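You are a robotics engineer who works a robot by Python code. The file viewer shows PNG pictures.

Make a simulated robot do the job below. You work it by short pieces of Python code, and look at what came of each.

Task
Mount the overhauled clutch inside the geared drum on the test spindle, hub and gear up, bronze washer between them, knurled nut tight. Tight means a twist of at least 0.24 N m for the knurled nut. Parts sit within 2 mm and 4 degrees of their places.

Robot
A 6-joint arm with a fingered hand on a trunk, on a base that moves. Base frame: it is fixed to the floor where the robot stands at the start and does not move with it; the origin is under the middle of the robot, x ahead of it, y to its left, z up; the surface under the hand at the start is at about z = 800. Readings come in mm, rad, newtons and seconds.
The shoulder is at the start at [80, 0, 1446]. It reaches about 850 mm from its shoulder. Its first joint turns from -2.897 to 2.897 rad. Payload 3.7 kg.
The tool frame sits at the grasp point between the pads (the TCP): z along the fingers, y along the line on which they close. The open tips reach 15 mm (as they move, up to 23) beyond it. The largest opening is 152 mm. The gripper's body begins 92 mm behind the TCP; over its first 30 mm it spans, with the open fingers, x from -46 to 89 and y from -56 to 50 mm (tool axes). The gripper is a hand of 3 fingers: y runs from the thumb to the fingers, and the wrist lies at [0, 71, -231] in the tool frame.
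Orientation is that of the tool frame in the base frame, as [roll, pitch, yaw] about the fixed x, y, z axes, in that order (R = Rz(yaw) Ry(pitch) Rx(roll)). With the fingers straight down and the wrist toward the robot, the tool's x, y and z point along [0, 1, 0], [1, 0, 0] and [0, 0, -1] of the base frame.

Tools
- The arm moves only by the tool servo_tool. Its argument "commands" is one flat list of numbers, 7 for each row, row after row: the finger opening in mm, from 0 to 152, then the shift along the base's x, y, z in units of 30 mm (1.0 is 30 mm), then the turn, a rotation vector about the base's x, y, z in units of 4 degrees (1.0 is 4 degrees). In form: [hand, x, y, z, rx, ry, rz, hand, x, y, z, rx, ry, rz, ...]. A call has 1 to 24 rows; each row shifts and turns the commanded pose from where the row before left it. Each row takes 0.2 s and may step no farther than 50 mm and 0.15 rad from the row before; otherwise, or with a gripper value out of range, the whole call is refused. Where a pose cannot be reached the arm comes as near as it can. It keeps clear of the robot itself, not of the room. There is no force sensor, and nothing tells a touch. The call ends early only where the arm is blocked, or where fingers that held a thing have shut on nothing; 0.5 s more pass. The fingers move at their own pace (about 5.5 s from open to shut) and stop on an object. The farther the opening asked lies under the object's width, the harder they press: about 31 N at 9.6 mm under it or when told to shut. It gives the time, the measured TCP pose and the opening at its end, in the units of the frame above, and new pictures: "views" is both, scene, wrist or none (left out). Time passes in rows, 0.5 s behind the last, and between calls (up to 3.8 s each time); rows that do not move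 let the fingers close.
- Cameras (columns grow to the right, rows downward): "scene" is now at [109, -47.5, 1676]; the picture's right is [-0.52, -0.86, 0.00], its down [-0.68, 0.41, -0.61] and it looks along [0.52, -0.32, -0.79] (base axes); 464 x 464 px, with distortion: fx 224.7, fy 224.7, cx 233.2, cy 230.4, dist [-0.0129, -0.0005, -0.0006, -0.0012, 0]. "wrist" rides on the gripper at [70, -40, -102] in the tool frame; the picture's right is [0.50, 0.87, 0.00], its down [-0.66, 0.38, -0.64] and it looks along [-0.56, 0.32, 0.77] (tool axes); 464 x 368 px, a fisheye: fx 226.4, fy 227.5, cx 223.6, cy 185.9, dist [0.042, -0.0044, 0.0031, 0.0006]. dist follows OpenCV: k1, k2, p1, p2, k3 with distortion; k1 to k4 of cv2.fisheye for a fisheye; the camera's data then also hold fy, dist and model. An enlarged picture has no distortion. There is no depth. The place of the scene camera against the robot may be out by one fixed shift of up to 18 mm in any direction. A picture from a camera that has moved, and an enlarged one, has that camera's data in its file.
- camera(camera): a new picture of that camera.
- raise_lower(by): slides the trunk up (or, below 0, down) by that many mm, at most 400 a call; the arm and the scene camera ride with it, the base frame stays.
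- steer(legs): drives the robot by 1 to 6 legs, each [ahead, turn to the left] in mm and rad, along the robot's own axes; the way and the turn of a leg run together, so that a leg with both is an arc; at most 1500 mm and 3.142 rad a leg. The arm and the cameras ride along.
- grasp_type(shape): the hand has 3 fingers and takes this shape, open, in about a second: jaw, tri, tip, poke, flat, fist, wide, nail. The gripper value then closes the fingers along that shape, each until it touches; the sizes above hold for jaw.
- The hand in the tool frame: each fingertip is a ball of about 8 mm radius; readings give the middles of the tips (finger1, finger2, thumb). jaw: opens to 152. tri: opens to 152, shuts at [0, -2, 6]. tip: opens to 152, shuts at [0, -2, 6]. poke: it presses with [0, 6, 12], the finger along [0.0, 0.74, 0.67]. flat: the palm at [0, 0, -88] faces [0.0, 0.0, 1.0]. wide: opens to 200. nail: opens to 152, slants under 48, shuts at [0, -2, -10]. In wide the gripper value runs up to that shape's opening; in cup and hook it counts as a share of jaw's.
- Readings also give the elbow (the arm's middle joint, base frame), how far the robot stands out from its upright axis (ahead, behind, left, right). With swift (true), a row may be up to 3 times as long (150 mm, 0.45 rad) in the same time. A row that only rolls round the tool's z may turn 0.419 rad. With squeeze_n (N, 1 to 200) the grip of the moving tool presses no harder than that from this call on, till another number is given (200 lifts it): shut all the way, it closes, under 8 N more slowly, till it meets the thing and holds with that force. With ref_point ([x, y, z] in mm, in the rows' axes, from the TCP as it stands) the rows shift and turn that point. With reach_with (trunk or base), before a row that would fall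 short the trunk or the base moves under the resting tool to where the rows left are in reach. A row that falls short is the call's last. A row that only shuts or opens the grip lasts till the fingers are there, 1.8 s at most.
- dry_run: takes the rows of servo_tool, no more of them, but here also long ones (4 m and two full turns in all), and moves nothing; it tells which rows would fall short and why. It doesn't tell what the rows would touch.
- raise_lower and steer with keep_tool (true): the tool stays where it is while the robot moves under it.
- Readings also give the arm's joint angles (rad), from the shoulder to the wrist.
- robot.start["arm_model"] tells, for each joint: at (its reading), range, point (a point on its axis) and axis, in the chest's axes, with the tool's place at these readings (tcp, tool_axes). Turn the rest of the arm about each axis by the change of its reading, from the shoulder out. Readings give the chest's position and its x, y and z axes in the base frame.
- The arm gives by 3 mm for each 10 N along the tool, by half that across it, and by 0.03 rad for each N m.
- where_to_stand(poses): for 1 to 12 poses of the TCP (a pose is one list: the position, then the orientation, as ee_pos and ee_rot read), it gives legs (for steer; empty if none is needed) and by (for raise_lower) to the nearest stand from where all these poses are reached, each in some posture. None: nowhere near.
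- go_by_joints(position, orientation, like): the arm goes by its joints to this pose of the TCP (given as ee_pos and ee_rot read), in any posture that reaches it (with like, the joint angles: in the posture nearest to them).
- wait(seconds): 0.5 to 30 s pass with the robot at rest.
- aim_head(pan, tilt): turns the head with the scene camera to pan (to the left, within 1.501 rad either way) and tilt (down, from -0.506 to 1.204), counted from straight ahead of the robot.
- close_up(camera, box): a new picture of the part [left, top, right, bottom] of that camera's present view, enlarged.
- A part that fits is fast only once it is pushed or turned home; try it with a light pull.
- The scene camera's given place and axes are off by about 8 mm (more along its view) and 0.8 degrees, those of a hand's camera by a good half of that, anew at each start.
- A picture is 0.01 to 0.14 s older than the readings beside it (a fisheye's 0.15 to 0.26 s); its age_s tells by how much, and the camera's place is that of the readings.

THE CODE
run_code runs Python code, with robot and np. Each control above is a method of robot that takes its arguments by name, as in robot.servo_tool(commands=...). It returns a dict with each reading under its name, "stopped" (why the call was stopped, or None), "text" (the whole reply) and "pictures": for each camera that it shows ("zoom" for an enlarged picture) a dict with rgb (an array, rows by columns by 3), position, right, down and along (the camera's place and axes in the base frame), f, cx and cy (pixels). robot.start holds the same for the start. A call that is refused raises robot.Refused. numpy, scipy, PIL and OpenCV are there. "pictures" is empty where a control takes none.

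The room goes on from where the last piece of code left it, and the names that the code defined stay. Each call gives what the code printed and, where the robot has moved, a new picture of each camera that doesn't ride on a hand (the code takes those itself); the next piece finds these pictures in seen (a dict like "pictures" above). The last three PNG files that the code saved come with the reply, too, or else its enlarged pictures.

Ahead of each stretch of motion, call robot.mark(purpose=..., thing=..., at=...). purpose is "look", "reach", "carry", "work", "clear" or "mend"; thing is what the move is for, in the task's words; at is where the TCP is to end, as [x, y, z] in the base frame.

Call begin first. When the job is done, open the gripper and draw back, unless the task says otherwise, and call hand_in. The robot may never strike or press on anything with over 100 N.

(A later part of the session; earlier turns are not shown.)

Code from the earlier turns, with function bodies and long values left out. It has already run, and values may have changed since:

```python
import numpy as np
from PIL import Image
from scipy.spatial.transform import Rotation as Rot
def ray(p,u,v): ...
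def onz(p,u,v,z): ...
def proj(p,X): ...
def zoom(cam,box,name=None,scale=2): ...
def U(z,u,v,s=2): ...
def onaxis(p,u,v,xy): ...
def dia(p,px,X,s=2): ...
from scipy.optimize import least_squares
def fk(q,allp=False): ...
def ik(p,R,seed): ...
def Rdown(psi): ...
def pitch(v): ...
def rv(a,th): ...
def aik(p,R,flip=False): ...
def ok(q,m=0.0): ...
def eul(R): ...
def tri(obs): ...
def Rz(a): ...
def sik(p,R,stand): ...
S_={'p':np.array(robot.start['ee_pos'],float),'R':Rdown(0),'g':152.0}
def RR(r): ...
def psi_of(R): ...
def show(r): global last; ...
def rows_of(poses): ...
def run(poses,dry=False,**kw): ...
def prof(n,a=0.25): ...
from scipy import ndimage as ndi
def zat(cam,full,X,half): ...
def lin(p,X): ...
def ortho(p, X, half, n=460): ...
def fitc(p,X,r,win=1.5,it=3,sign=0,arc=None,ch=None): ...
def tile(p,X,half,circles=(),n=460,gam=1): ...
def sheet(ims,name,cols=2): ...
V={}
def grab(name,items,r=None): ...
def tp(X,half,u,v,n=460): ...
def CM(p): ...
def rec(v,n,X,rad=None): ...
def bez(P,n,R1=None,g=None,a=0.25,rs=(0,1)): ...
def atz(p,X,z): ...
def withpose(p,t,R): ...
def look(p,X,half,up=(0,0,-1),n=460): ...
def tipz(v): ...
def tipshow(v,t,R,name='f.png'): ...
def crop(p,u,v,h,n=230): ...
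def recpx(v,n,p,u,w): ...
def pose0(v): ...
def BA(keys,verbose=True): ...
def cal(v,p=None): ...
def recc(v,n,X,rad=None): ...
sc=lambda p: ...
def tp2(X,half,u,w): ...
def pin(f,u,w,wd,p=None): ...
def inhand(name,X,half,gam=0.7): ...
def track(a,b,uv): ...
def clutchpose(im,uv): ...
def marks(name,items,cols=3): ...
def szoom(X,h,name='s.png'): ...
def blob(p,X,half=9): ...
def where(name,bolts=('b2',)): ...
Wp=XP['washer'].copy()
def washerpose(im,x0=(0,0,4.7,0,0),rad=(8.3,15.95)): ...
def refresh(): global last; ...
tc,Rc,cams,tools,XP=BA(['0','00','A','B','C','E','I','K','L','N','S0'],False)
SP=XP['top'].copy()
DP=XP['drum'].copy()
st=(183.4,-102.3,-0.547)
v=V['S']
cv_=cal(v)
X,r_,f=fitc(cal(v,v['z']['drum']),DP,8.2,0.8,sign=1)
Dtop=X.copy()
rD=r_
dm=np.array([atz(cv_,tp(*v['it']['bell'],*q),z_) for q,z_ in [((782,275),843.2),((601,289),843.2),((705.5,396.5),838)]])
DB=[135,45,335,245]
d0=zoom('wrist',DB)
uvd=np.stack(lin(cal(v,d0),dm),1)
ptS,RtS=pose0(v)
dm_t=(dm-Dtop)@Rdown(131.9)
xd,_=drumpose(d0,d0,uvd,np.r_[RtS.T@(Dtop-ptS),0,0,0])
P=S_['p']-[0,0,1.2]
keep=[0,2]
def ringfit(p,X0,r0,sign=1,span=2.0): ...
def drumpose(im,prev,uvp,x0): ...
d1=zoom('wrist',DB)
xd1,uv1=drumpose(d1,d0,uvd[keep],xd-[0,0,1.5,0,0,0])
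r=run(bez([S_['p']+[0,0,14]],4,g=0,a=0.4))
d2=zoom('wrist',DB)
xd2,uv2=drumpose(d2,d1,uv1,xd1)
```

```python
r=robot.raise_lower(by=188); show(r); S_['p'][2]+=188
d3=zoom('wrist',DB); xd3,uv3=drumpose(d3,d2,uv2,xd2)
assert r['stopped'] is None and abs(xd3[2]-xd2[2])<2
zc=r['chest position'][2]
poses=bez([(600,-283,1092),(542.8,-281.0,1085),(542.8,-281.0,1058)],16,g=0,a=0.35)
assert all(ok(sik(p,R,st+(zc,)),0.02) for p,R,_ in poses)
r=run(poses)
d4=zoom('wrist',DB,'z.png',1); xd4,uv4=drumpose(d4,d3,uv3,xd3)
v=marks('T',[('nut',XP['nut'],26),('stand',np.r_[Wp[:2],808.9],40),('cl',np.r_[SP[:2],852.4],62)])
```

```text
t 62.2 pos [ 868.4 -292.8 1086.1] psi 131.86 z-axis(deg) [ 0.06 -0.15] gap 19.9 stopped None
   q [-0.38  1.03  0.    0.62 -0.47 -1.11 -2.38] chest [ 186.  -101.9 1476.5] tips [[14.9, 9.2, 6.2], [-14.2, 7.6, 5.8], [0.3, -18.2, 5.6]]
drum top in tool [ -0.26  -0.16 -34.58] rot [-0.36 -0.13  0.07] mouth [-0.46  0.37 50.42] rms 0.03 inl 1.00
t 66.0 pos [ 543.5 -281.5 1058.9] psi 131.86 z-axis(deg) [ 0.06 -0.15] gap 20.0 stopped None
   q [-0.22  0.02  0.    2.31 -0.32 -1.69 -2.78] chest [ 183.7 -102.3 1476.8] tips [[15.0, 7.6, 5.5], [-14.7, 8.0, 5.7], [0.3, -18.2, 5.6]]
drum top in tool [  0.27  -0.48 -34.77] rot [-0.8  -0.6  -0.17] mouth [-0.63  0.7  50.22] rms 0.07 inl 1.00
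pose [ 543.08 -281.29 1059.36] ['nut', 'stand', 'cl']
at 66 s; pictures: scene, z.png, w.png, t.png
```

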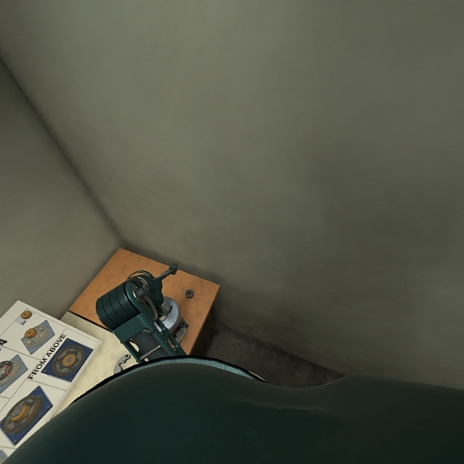

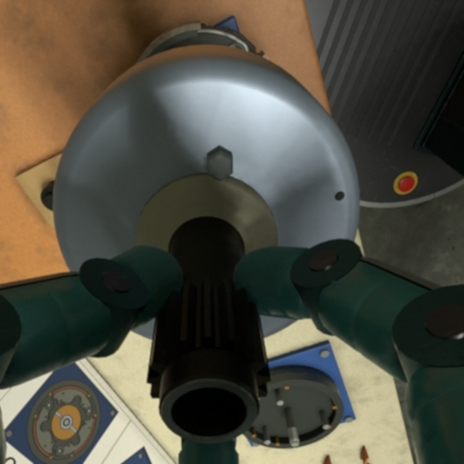

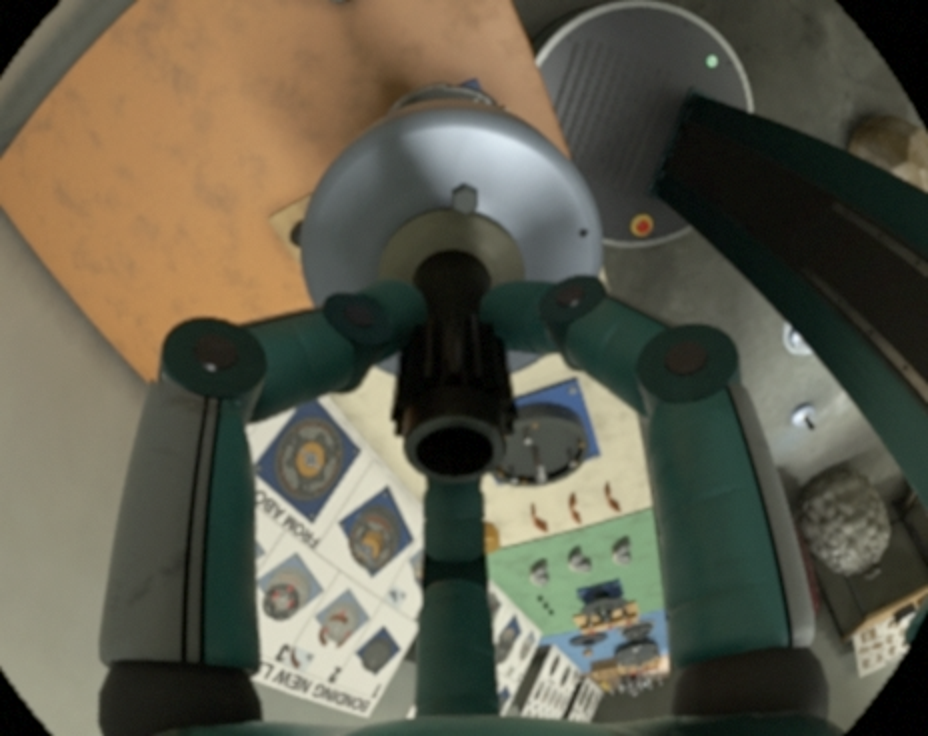

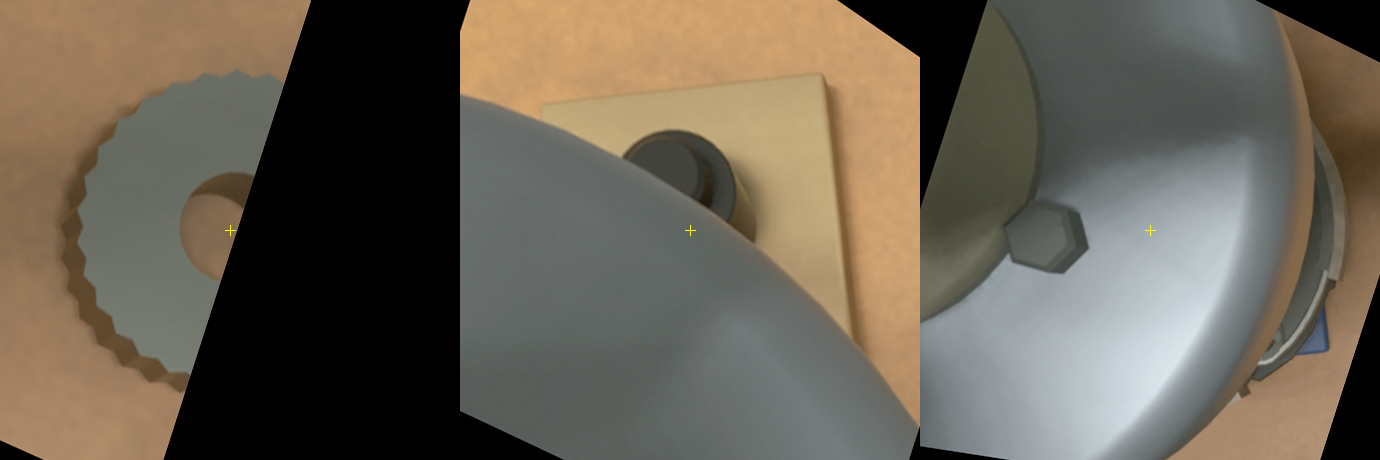

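```python
refresh()
d4=zoom('wrist',DB); xd4,uv4=drumpose(d4,d3,uv3,xd3)
v=marks('T',[('nut',XP['nut'],26),('stand',np.r_[Wp[:2],808.9],40)])
X,r_,f=fitc(cal(v,v['z']['nut']),XP['nut'],6.3,1.5,arc=range(-15,165,3)); print(X-XP['nut'],r_,f)
z_=cal(v,zat('wrist',cal(v),XP['n1'],20)); X,r_,f=fitc(z_,XP['n1'],4.6,2.5,sign=-1,it=4); print(X-XP['n1'],r_,f)
pt,Rt=pose0(v); ax=Rt@Rot.from_rotvec(xd4[3:]).as_matrix()[:,2]; print('axis lean',np.degrees(ax[:2]),'top',pt+Rt@xd4[:3],'mouth',pt+Rt@xd4[:3]+85*ax,XP['s1'],SP,S_['p'])
```

```text
camera-derived pose [ 542.67 -281.09 1059.82] 131.82 [ 0.17 -0.12]
drum top in tool [  0.25  -0.47 -34.76] rot [-0.79 -0.59 -0.17] mouth [-0.63  0.7  50.23] rms 0.07 inl 1.00
pose [ 543.08 -281.29 1059.36] ['nut', 'stand']
[ 0.21 -0.59  0.  ] 6.289073612277481 1.0
[0.51 0.25 0.  ] 4.848246291184395 0.7333333333333333
axis lean [0.03 0.85] top [ 543.14 -281.74 1094.12] mouth [ 543.19 -280.47 1009.13] [ 702.99 -277.82  808.89] [ 542.78 -281.27  966.31] [ 542.8 -281.  1058. ]
at 66 s; pictures: w.png, t.png
```

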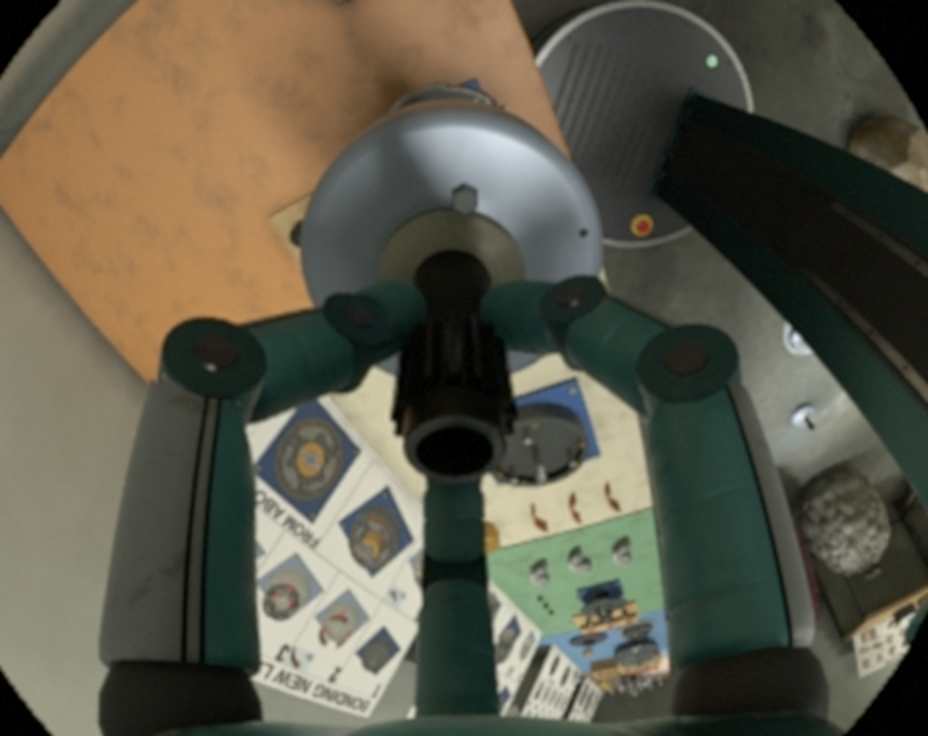

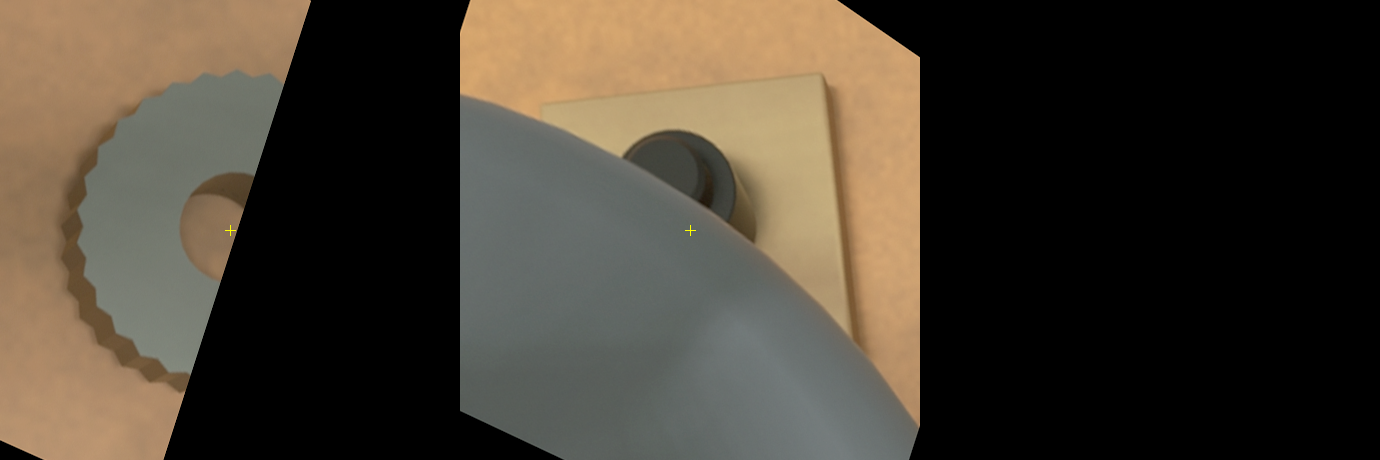

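```python
S_['p']=np.array([542.8,-281.0,1058.8])
Rn=Rot.from_euler('x',-0.8,degrees=True).as_matrix()@S_['R']
r=run([((542.6,-281.3,z_),Rn,0) for z_ in (1055,1046,1034,1023,1015,1009,1004)])
d5=zoom('wrist',DB,'z.png',1); xd5,uv5=drumpose(d5,d4,uv4,xd4)
v=marks('U',[('stand',np.r_[Wp[:2],808.9],40)])
pt,Rt=pose0(v); ax=Rt@Rot.from_rotvec(xd5[3:]).as_matrix()[:,2]; print('axis lean',np.degrees(ax[:2]),'top',pt+Rt@xd5[:3],'mouth',pt+Rt@xd5[:3]+85*ax)
```

```text
t 67.8 pos [ 541.5 -282.7 1004.2] psi 131.92 z-axis(deg) [-0.05 -0.71] gap 20.3 stopped None
   q [-0.22 -0.07  0.    2.16 -0.33 -1.46 -2.71] chest [ 183.6 -102.4 1476.8] tips [[15.0, 7.6, 5.5], [-14.7, 8.0, 5.7], [0.3, -18.2, 5.6]]
drum top in tool [ -0.04  -0.58 -34.72] rot [-0.99 -0.4  -0.31] mouth [-0.63  0.89 50.27] rms 0.06 inl 1.00
pose [ 541.27 -283.12 1004.25] ['stand']
axis lean [-0.48  0.26] top [ 541.76 -283.08 1038.97] mouth [ 541.05 -282.69  953.97]
at 68 s; pictures: scene, z.png, w.png, t.png
```

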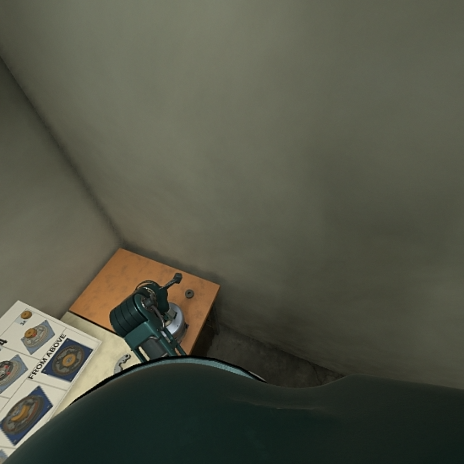

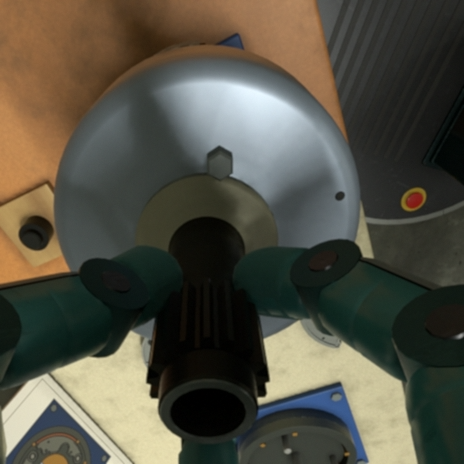

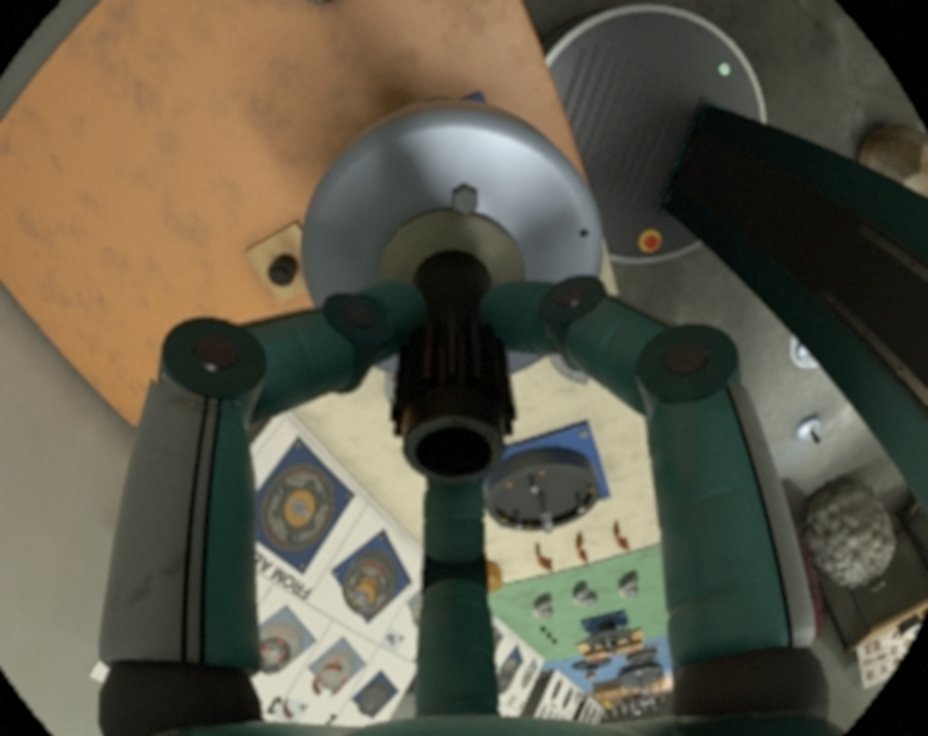

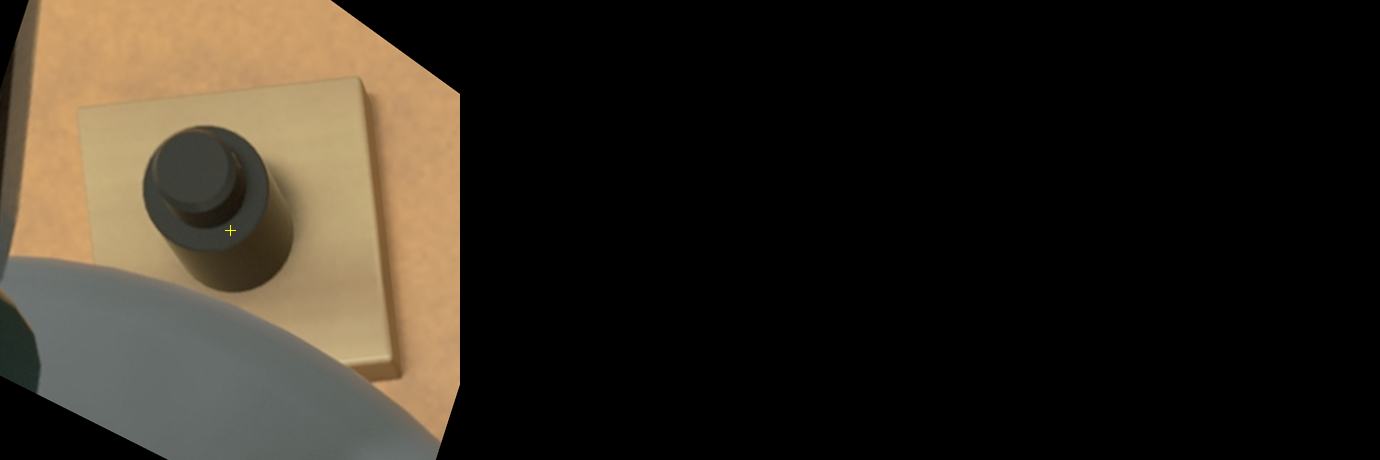

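```python
Rn=Rot.from_euler('y',-0.3,degrees=True).as_matrix()@S_['R']
r=run([((543.5,-280.3,z_),Rn,0) for z_ in (1001,996,990,982,971,959,948,940,937)])
d6=zoom('wrist',DB,'z.png',1); xd6,uv6=drumpose(d6,d5,uv5,xd5)
v=marks('V',[('stand',np.r_[Wp[:2],808.9],40)])
pt,Rt=pose0(v); ax=Rt@Rot.from_rotvec(xd6[3:]).as_matrix()[:,2]; print('axis lean',np.degrees(ax[:2]),'top',pt+Rt@xd6[:3],'mouth',pt+Rt@xd6[:3]+85*ax)
```

```text
t 70.2 pos [ 542.  -278.6  936.4] psi 131.86 z-axis(deg) [ 0.46 -0.94] gap 20.1 stopped None
   q [-0.23 -0.12  0.    1.96 -0.36 -1.21 -2.6 ] chest [ 185.2 -102.9 1476.5] tips [[15.0, 7.6, 5.5], [-14.7, 8.0, 5.7], [0.3, -18.2, 5.6]]
drum top in tool [  0.14  -0.56 -34.72] rot [-0.84 -0.47 -0.35] mouth [-0.56  0.69 50.27] rms 0.02 inl 0.94
pose [ 541.63 -279.2   937.14] ['stand']
axis lean [0.29 0.03] top [ 541.6  -279.16  971.87] mouth [ 542.02 -279.11  886.87]
at 70 s; pictures: scene, z.png, w.png, t.png
```

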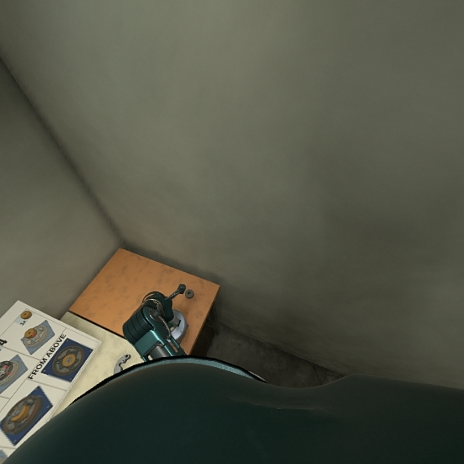

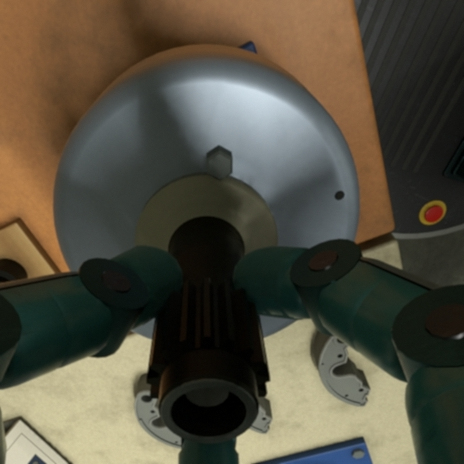

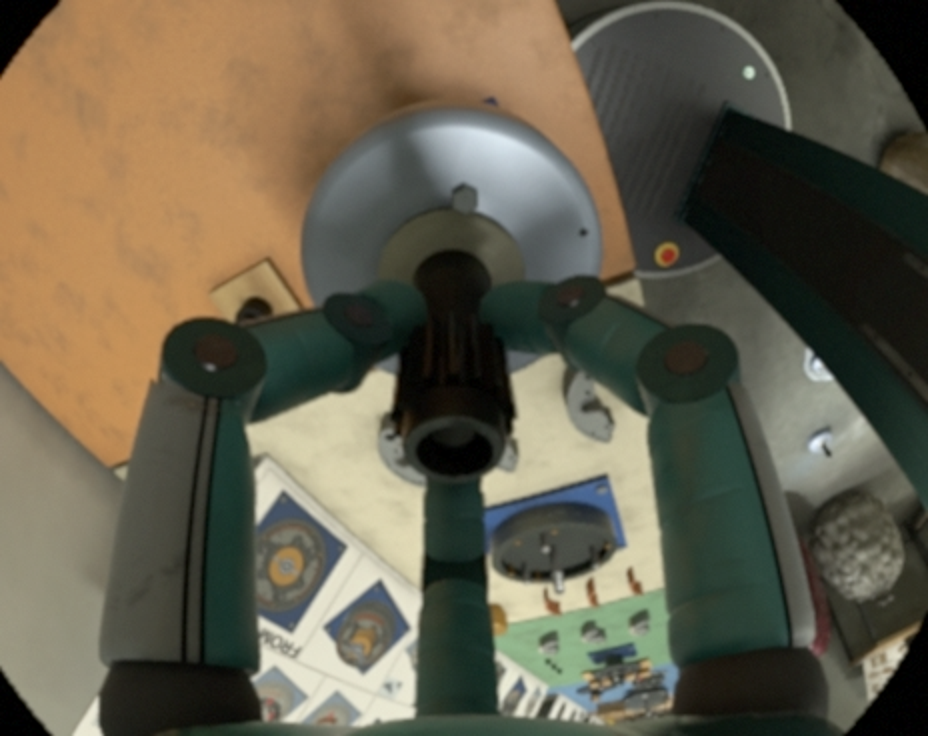

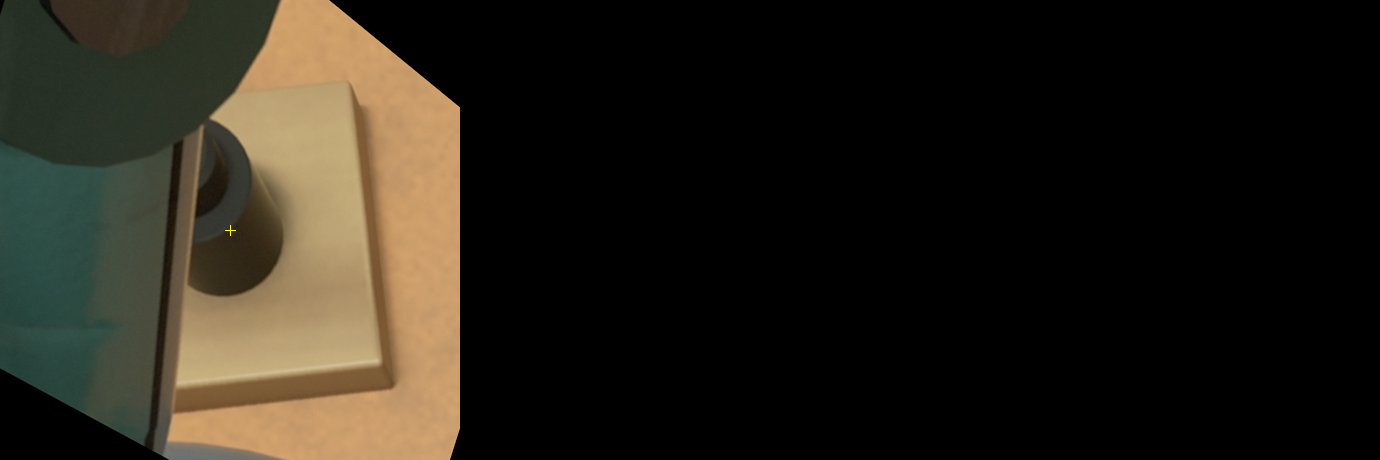

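```python
r=run([((543.5,-280.5,z_),Rn,0) for z_ in (934,930,925,920,916,913.5)])
d7=zoom('wrist',DB,'z.png',2); xd7,uv7=drumpose(d7,d6,uv6,xd6)
v=marks('W',[('stand',np.r_[Wp[:2],808.9],40),('top',SP,22)])
pt,Rt=pose0(v); ax=Rt@Rot.from_rotvec(xd7[3:]).as_matrix()[:,2]; print('axis lean',np.degrees(ax[:2]),'top',pt+Rt@xd7[:3],'mouth',pt+Rt@xd7[:3]+85*ax)
print(ringfit(cal(v,v['z']['top']),SP,5,sign=0))
```

```text
t 71.8 pos [ 542.9 -280.   915.2] psi 131.86 z-axis(deg) [ 0.5  -0.98] gap 20.1 stopped None
   q [-0.23 -0.13  0.    1.88 -0.38 -1.13 -2.57] chest [ 184.8 -102.6 1476.6] tips [[15.0, 7.6, 5.5], [-14.7, 8.0, 5.7], [0.3, -18.2, 5.6]]
drum top in tool [  0.61  -1.3  -35.87] rot [-1.4  -0.6  -0.51] mouth [-0.28  0.78 49.1 ] rms 0.20 inl 0.72
pose [ 542.56 -280.23  915.42] ['stand', 'top']
axis lean [0.04 0.49] top [ 542.64 -281.    951.32] mouth [ 542.71 -280.28  866.32]
(array([ 543.12, -279.95,  966.31]), np.float64(5.06255496027228), np.float64(0.8083333333333333))
at 72 s; pictures: scene, z.png, w.png, t.png
```

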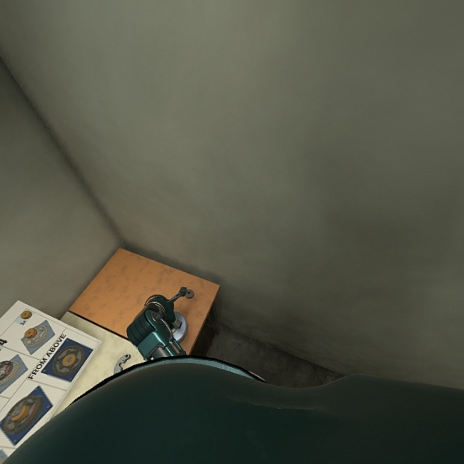

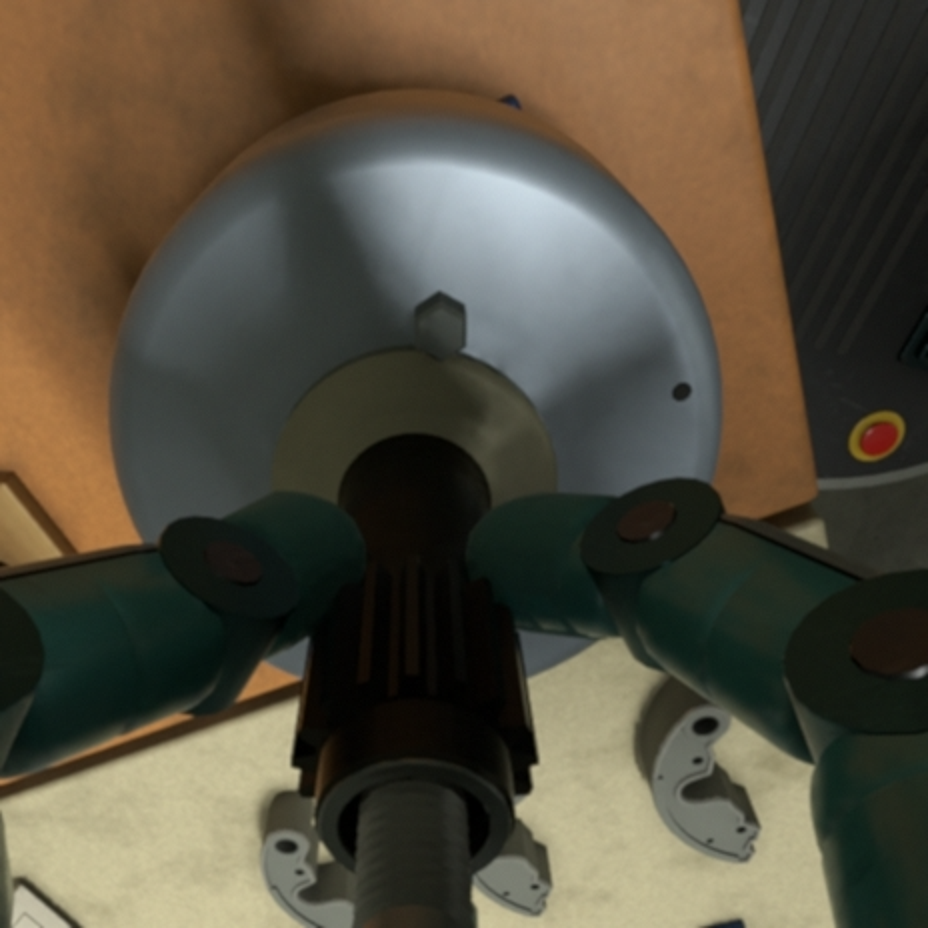

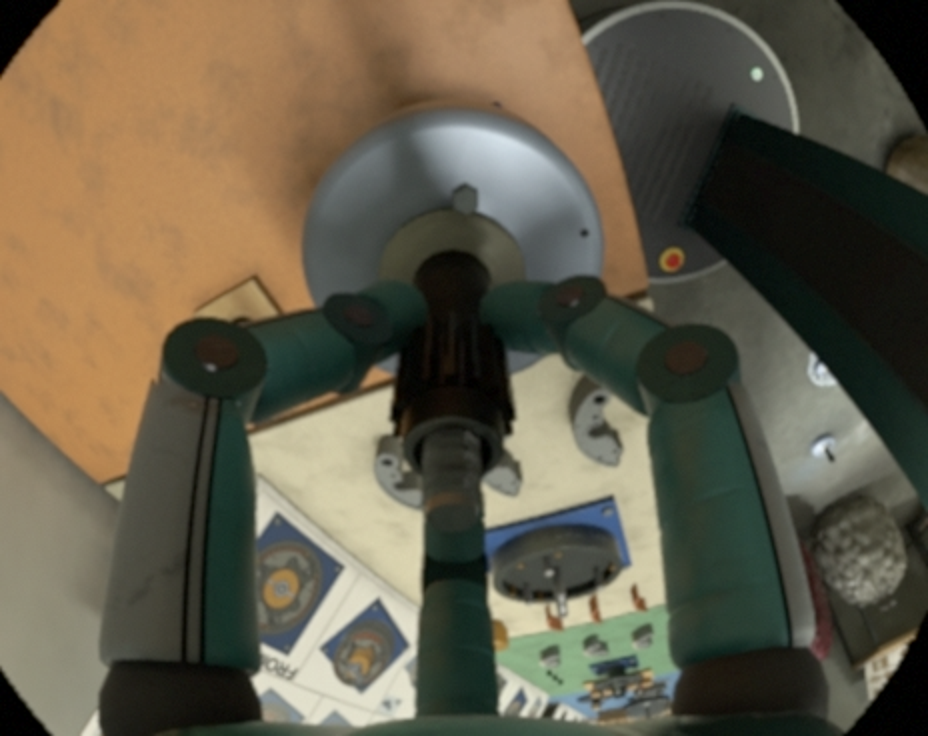

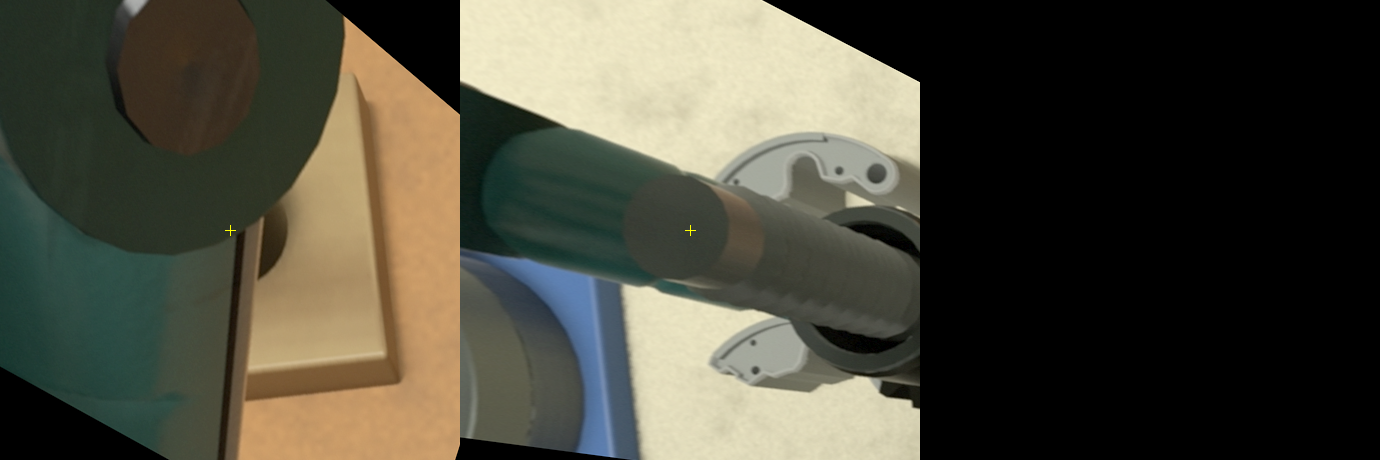

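```python
NP=XP['nut'].copy(); zc=1476.8
robot.mark(purpose='clear',thing='geared drum',at=[543,-281,995])
r=run([((543.2,-280.7,915),S_['R'],38)])
v=marks('X',[('top',SP-[0,0,8],26)])
pz=cal(v,v['z']['top']); Xt,r_,f=ringfit(pz,SP,5,sign=0); print(Xt,r_,f)
Xd,r2,f=fitc(pz,np.r_[Xt[:2],950.5],8.3,1.5,sign=1,arc=range(130,375,3)); print(Xd,r2,f)
print('drum top below the tip',SP[2]-onaxis(pz,*lin(pz,Xd),Xt[:2])[2])
a,ex,ey=look(pz,SP-[0,0,11],20,up=(0,0,1),n=920); Image.fromarray((255*(a/255.)**0.55).astype('u1')).save('z.png')
poses=bez([(543,-281,1000),(540,-270,1045),(575,-435,1045),(NP[0],NP[1],930),(NP[0],NP[1],818.6)],16,Rdown(118),g=52,a=0.28,rs=(0.15,0.8))
for p,R,_ in poses:
    F=[p+R@np.array([rr*np.cos(a),rr*np.sin(a),z_]) for a in np.radians([30,150,270]) for rr,z_ in ((33,6),(46,-17),(62,-47))]
    print(p,'spindle',min(np.hypot(np.hypot(*(f-SP)[:2]),max(0,f[2]-SP[2])) for f in F).round(),'bell',min(np.hypot(max(0,np.hypot(*(f-SP)[:2])-58),max(0,f[2]-874)) for f in F).round(),ok(sik(p,R,st+(zc,)),0.02))
run(poses,dry=True)
```

```text
t 73.2 pos [ 543.  -280.4  914.3] psi 131.86 z-axis(deg) [ 0.5  -0.98] gap 39.2 stopped None
   q [-0.23 -0.13  0.    1.87 -0.38 -1.13 -2.57] chest [ 183.7 -102.7 1475.8] tips [[23.6, 14.2, 7.0], [-22.9, 13.0, 6.6], [0.9, -26.6, 5.8]]
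pose [ 542.31 -280.15  914.77] ['top']
[ 542.64 -282.06  966.31] 5.001908726392695 0.8583333333333333
[ 542.67 -282.11  950.5 ] 8.337838342708727 0.9024390243902439
drum top below the tip 15.836351205594724
[ 543.19 -280.71  918.56] spindle 32.0 bell 38.0 True
[ 543.15 -280.69  929.22] spindle 33.0 bell 49.0 True
[ 543.13 -280.97  947.  ] spindle 33.0 bell 67.0 True
[ 543.61 -283.91  971.67] spindle 31.0 bell 91.0 True
[ 546.3  -297.63  998.93] spindle 34.0 bell 119.0 True
[ 552.   -325.39 1012.1 ] spindle 47.0 bell 132.0 True
[ 558.37 -355.98 1007.69] spindle 64.0 bell 127.0 True
[ 563.9  -382.34  991.01] spindle 82.0 bell 113.0 True
[ 568.03 -401.95  966.39] spindle 94.0 bell 96.0 True
[ 570.7  -414.63  937.36] spindle 100.0 bell 80.0 True
[ 572.19 -421.64  906.35] spindle 107.0 bell 69.0 True
[ 572.83 -424.66  875.48] spindle 110.0 bell 63.0 True
[ 572.99 -425.38  850.6 ] spindle 111.0 bell 58.0 True
[ 572.99 -425.41  832.82] spindle 111.0 bell 54.0 True
[ 572.99 -425.38  822.16] spindle 111.0 bell 53.0 True
[ 572.99 -425.38  818.6 ] spindle 111.0 bell 53.0 True
rows 16 max step 31.825561119388773 0.032687226555631256
every row is in reach
fingertips at the last pose, as now bent (base frame): [[545.0, -424.0, 812.0], [587.0, -403.0, 812.0], [586.0, -449.0, 812.0]]
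at 73 s; pictures: scene, w.png, t.png, z.png
```

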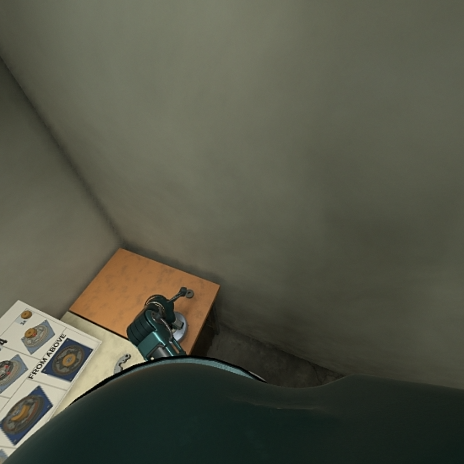

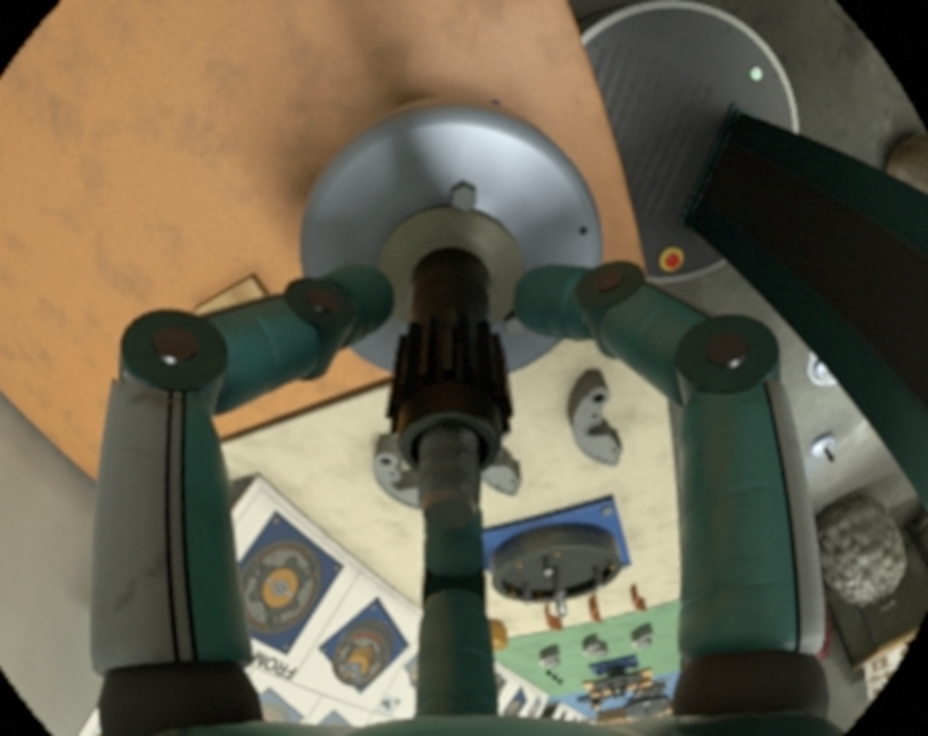

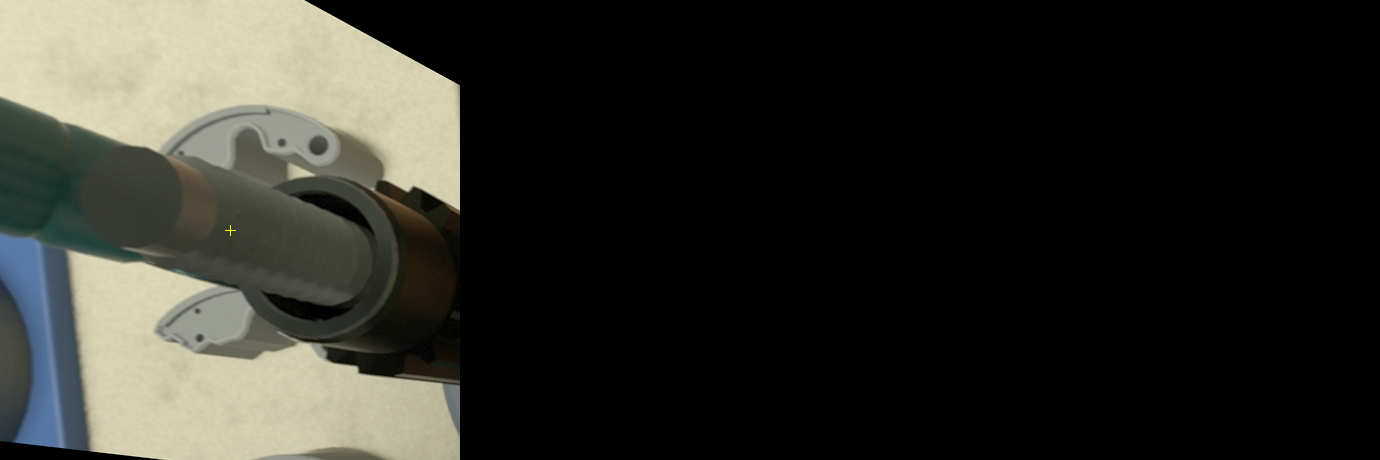

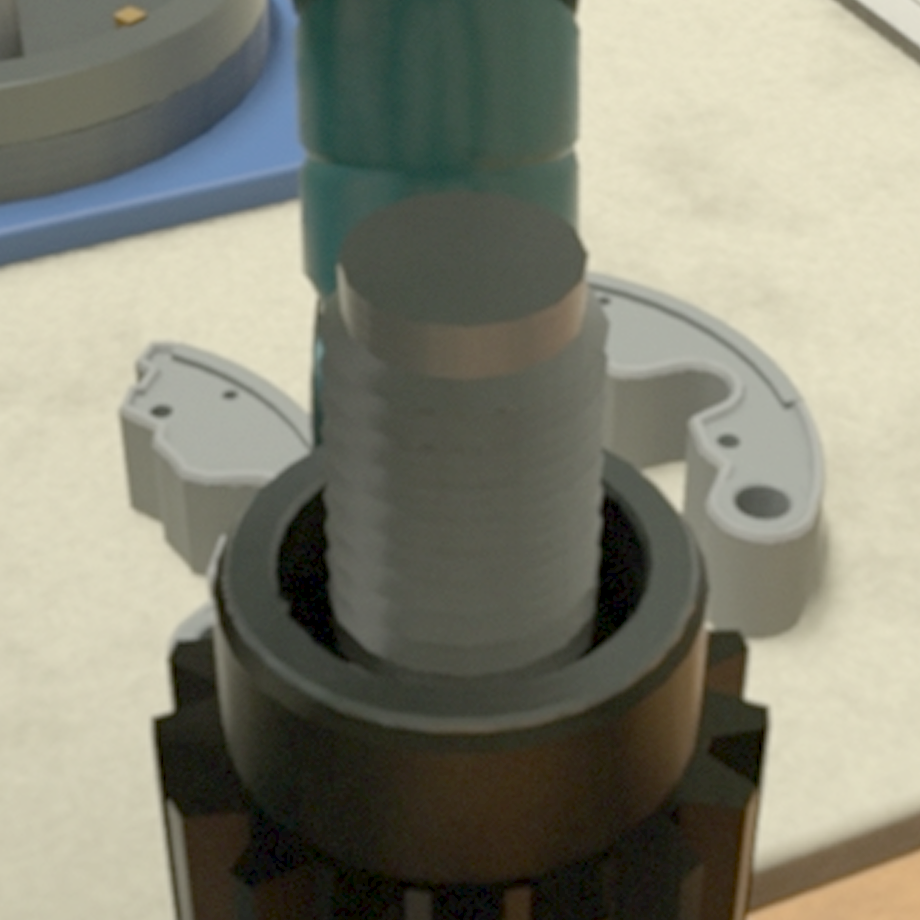

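```python
poses=bez([(543,-281,1000),(540,-270,1045),(575,-435,1045),(NP[0],NP[1],930),(NP[0],NP[1],819.6)],16,Rdown(118),g=52,a=0.28,rs=(0.15,0.8))
robot.mark(purpose='reach',thing='knurled nut',at=[float(NP[0]),float(NP[1]),819])
r=run(poses)
v=inhand('Y',NP,36)
print(ringfit(cal(v,v['z']['h']),NP,6.3,sign=0))
sY=szoom(np.r_[SP[:2],880],36)
```

```text
t 76.8 pos [ 572.1 -423.7  820.7] psi 117.82 z-axis(deg) [-0.03 -0.06] gap 52.3 stopped None
   q [ 0.1   0.25  0.    1.05 -0.44 -0.69 -2.45] chest [ 183.4 -102.5 1475.8] tips [[30.7, 16.4, 5.8], [-29.6, 16.9, 5.3], [0.3, -33.5, 5.7]]
pose [ 572.   -424.4   820.35]
(array([ 573.34, -425.34,  818.11]), np.float64(6.3004448145271), np.float64(1.0))
at 77 s; pictures: scene, f.png, t.png, s.png
```

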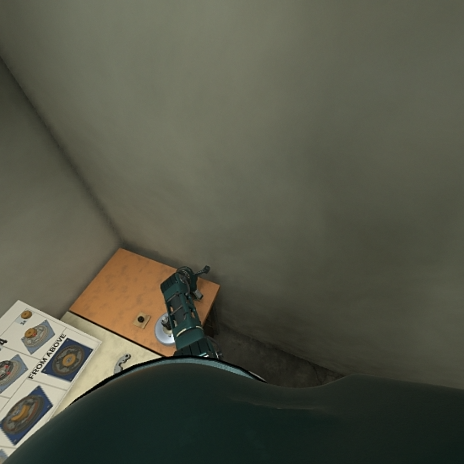

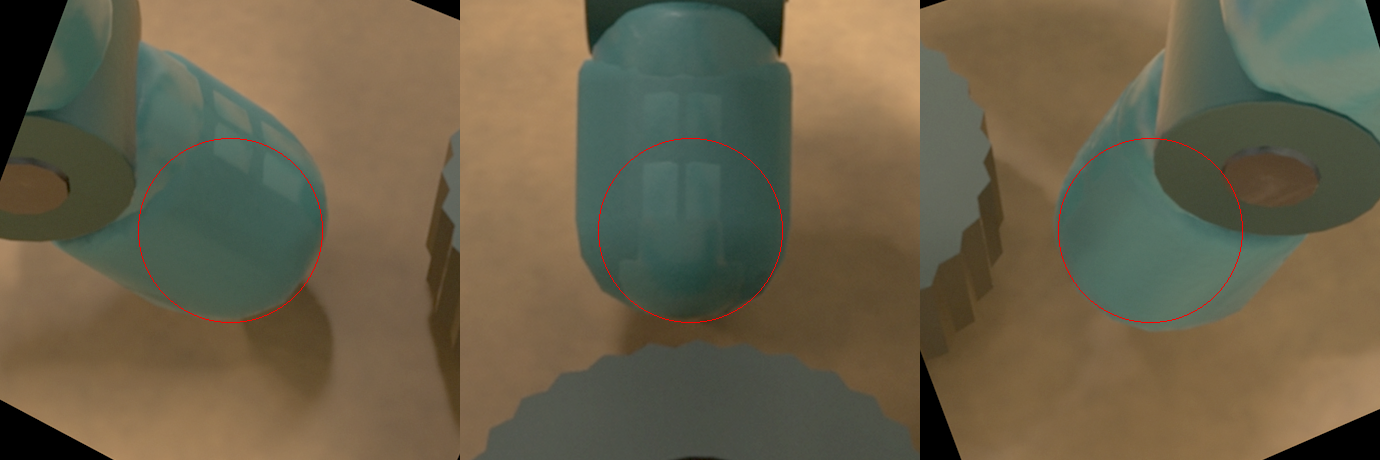

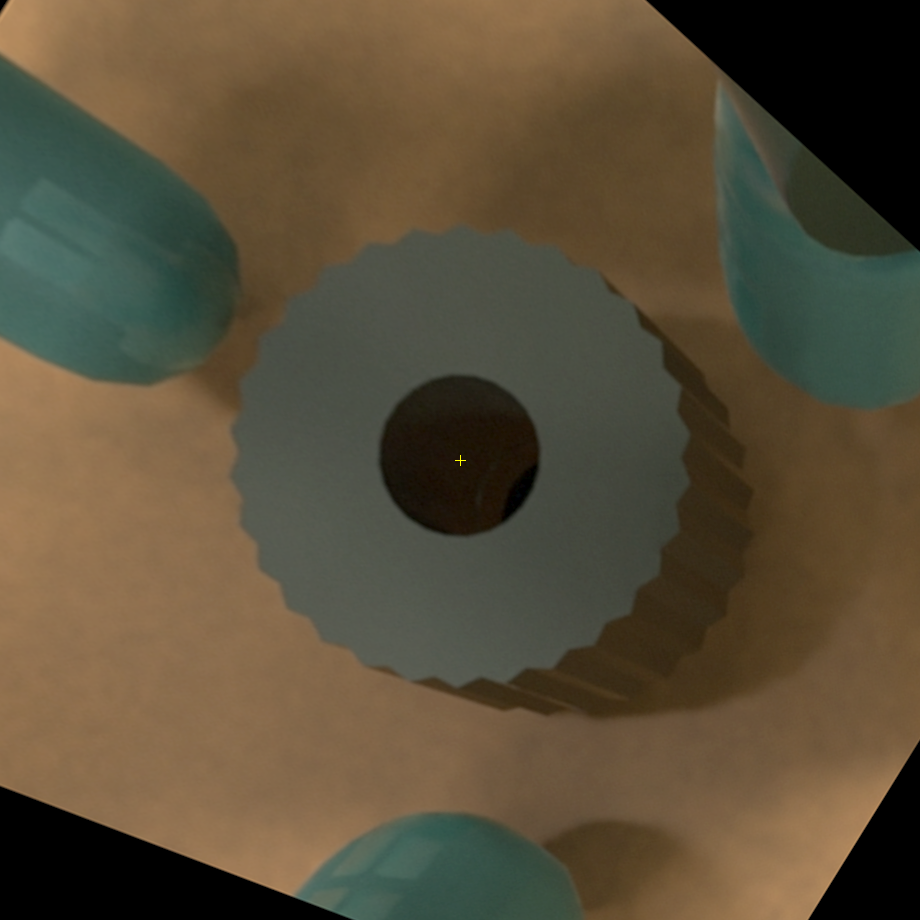

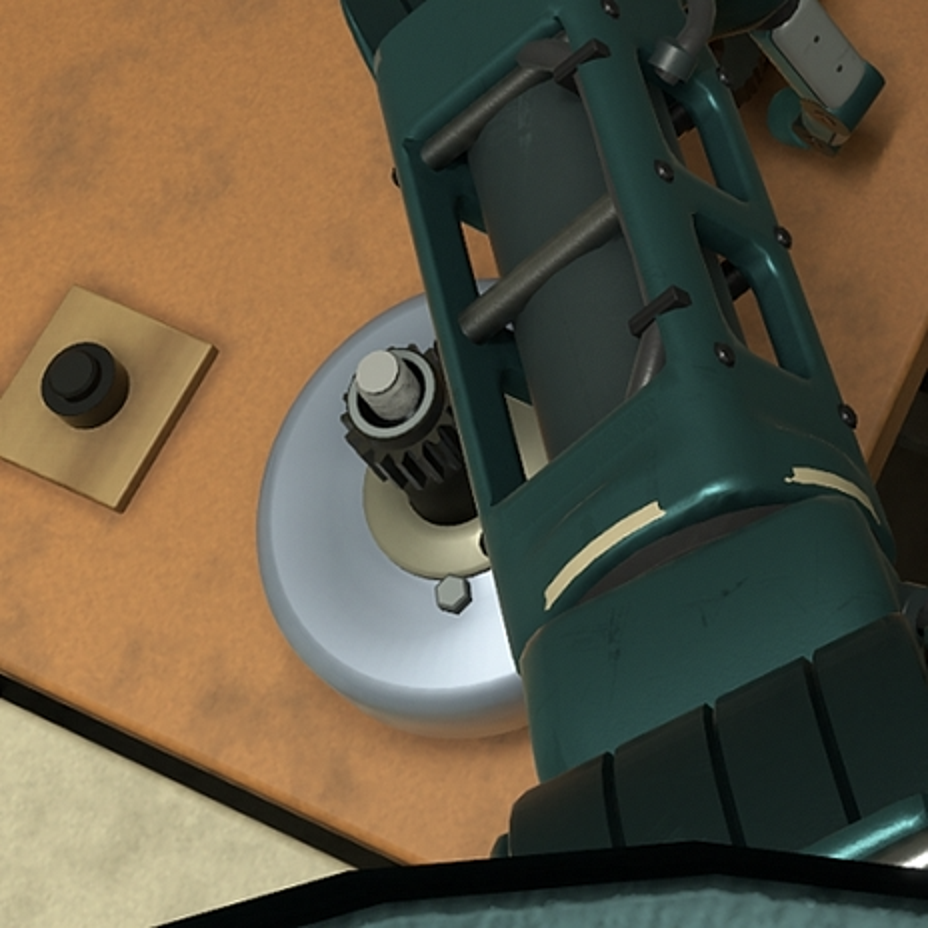

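```python
NB=[165,105,295,235]
def nutpose(im,x0=(0,0,0),show=None,tilt=True,quiet=False):
    p=withpose(im,tc,Rc); img=ndi.gaussian_filter(im['rgb'].astype(float),(1,1,0)); lg=np.log(img+6)
    X,r_,f=ringfit(p,np.array(x0[:3],float),6.3,sign=0); X=tc+(X-tc)*6.3/r_
    an=np.radians(np.arange(0,360,1.)); x=np.r_[X,x0[3:5] if len(x0)>4 else (0,0),0]
    def prof_(a,ph): return 18.0-0.8*abs(((a-ph)/np.radians(12)+0.5)%1-0.5)*2
    for it,win in enumerate((1.3,0.9,0.8)):
        R=Rot.from_rotvec([x[3],x[4],0]).as_matrix(); rays=[]
        for r0,a in ((6.3,an[::3]),(17.6,an)):
            rr=np.linspace(r0-win,r0+win,61); P=x[:3]+np.stack([np.outer(np.cos(a),rr),np.outer(np.sin(a),rr),np.zeros((len(a),61))],-1)@R.T; u,w=lin(p,P)
            s=np.stack([ndi.map_coordinates(lg[...,c],[w,u],order=1) for c in range(3)],-1)
            k=np.linalg.norm(ndi.gaussian_filter1d(s,2,axis=1,order=1),axis=2).argmax(1); rays.append(P[np.arange(len(a)),k]-tc)
        def fun(x):
            R=Rot.from_rotvec([x[3],x[4],0]).as_matrix(); n=R[:,2]; out=[]
            for j,ry in enumerate(rays):
                Q=(tc+ry*(((x[:3]-tc)@n)/(ry@n))[:,None]-x[:3])@R; rad=np.hypot(Q[:,0],Q[:,1])
                out.append(rad-(6.3 if j==0 else prof_(np.arctan2(Q[:,1],Q[:,0]),x[5])))
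            return np.concatenate(out)
        os_=[least_squares(fun,np.r_[x[:5],ph],loss='cauchy',f_scale=0.08) for ph in (np.radians([0,3,6,9]) if it==0 else [x[5]])]
        o=min(os_,key=lambda o:o.cost); x=o.x
    if not quiet: print('nut top centre in tool',x[:3],'tilt',np.degrees(x[3:5]),'phase %.2f'%(np.degrees(x[5])%12),'inl %.2f'%np.mean(abs(o.fun)<0.15))
    return x
n0=zoom('wrist',NB); xn0=nutpose(n0,(0,0,2.2))
P=S_['p']+[1.0,-0.7,-1.6]
r=run([(P,S_['R'],46),(P,S_['R'],0)],squeeze_n=12)
n1=zoom('wrist',NB); xn1=nutpose(n1,(0,0,0))
sheet([Image.fromarray((255*(x['rgb']/255.)**0.7).astype('u1')) for x in (n0,n1)],'t.png',2)
```

```text
nut top centre in tool [-0.23 -1.78  1.61] tilt [ 0.09 -0.52] phase 4.59 inl 0.74
t 78.6 pos [ 571.7 -424.5  817.8] psi 117.82 z-axis(deg) [-0.03 -0.06] gap 30.2 stopped None
   q [ 0.1   0.26  0.    1.03 -0.45 -0.68 -2.44] chest [ 183.6 -102.7 1475.7] tips [[20.0, 11.8, 6.3], [-18.9, 10.9, 5.6], [0.3, -24.0, 5.2]]
nut top centre in tool [ 0.57 -0.18  0.01] tilt [ 0.3  -0.63] phase 4.13 inl 0.71
at 79 s; pictures: scene, t.png
```

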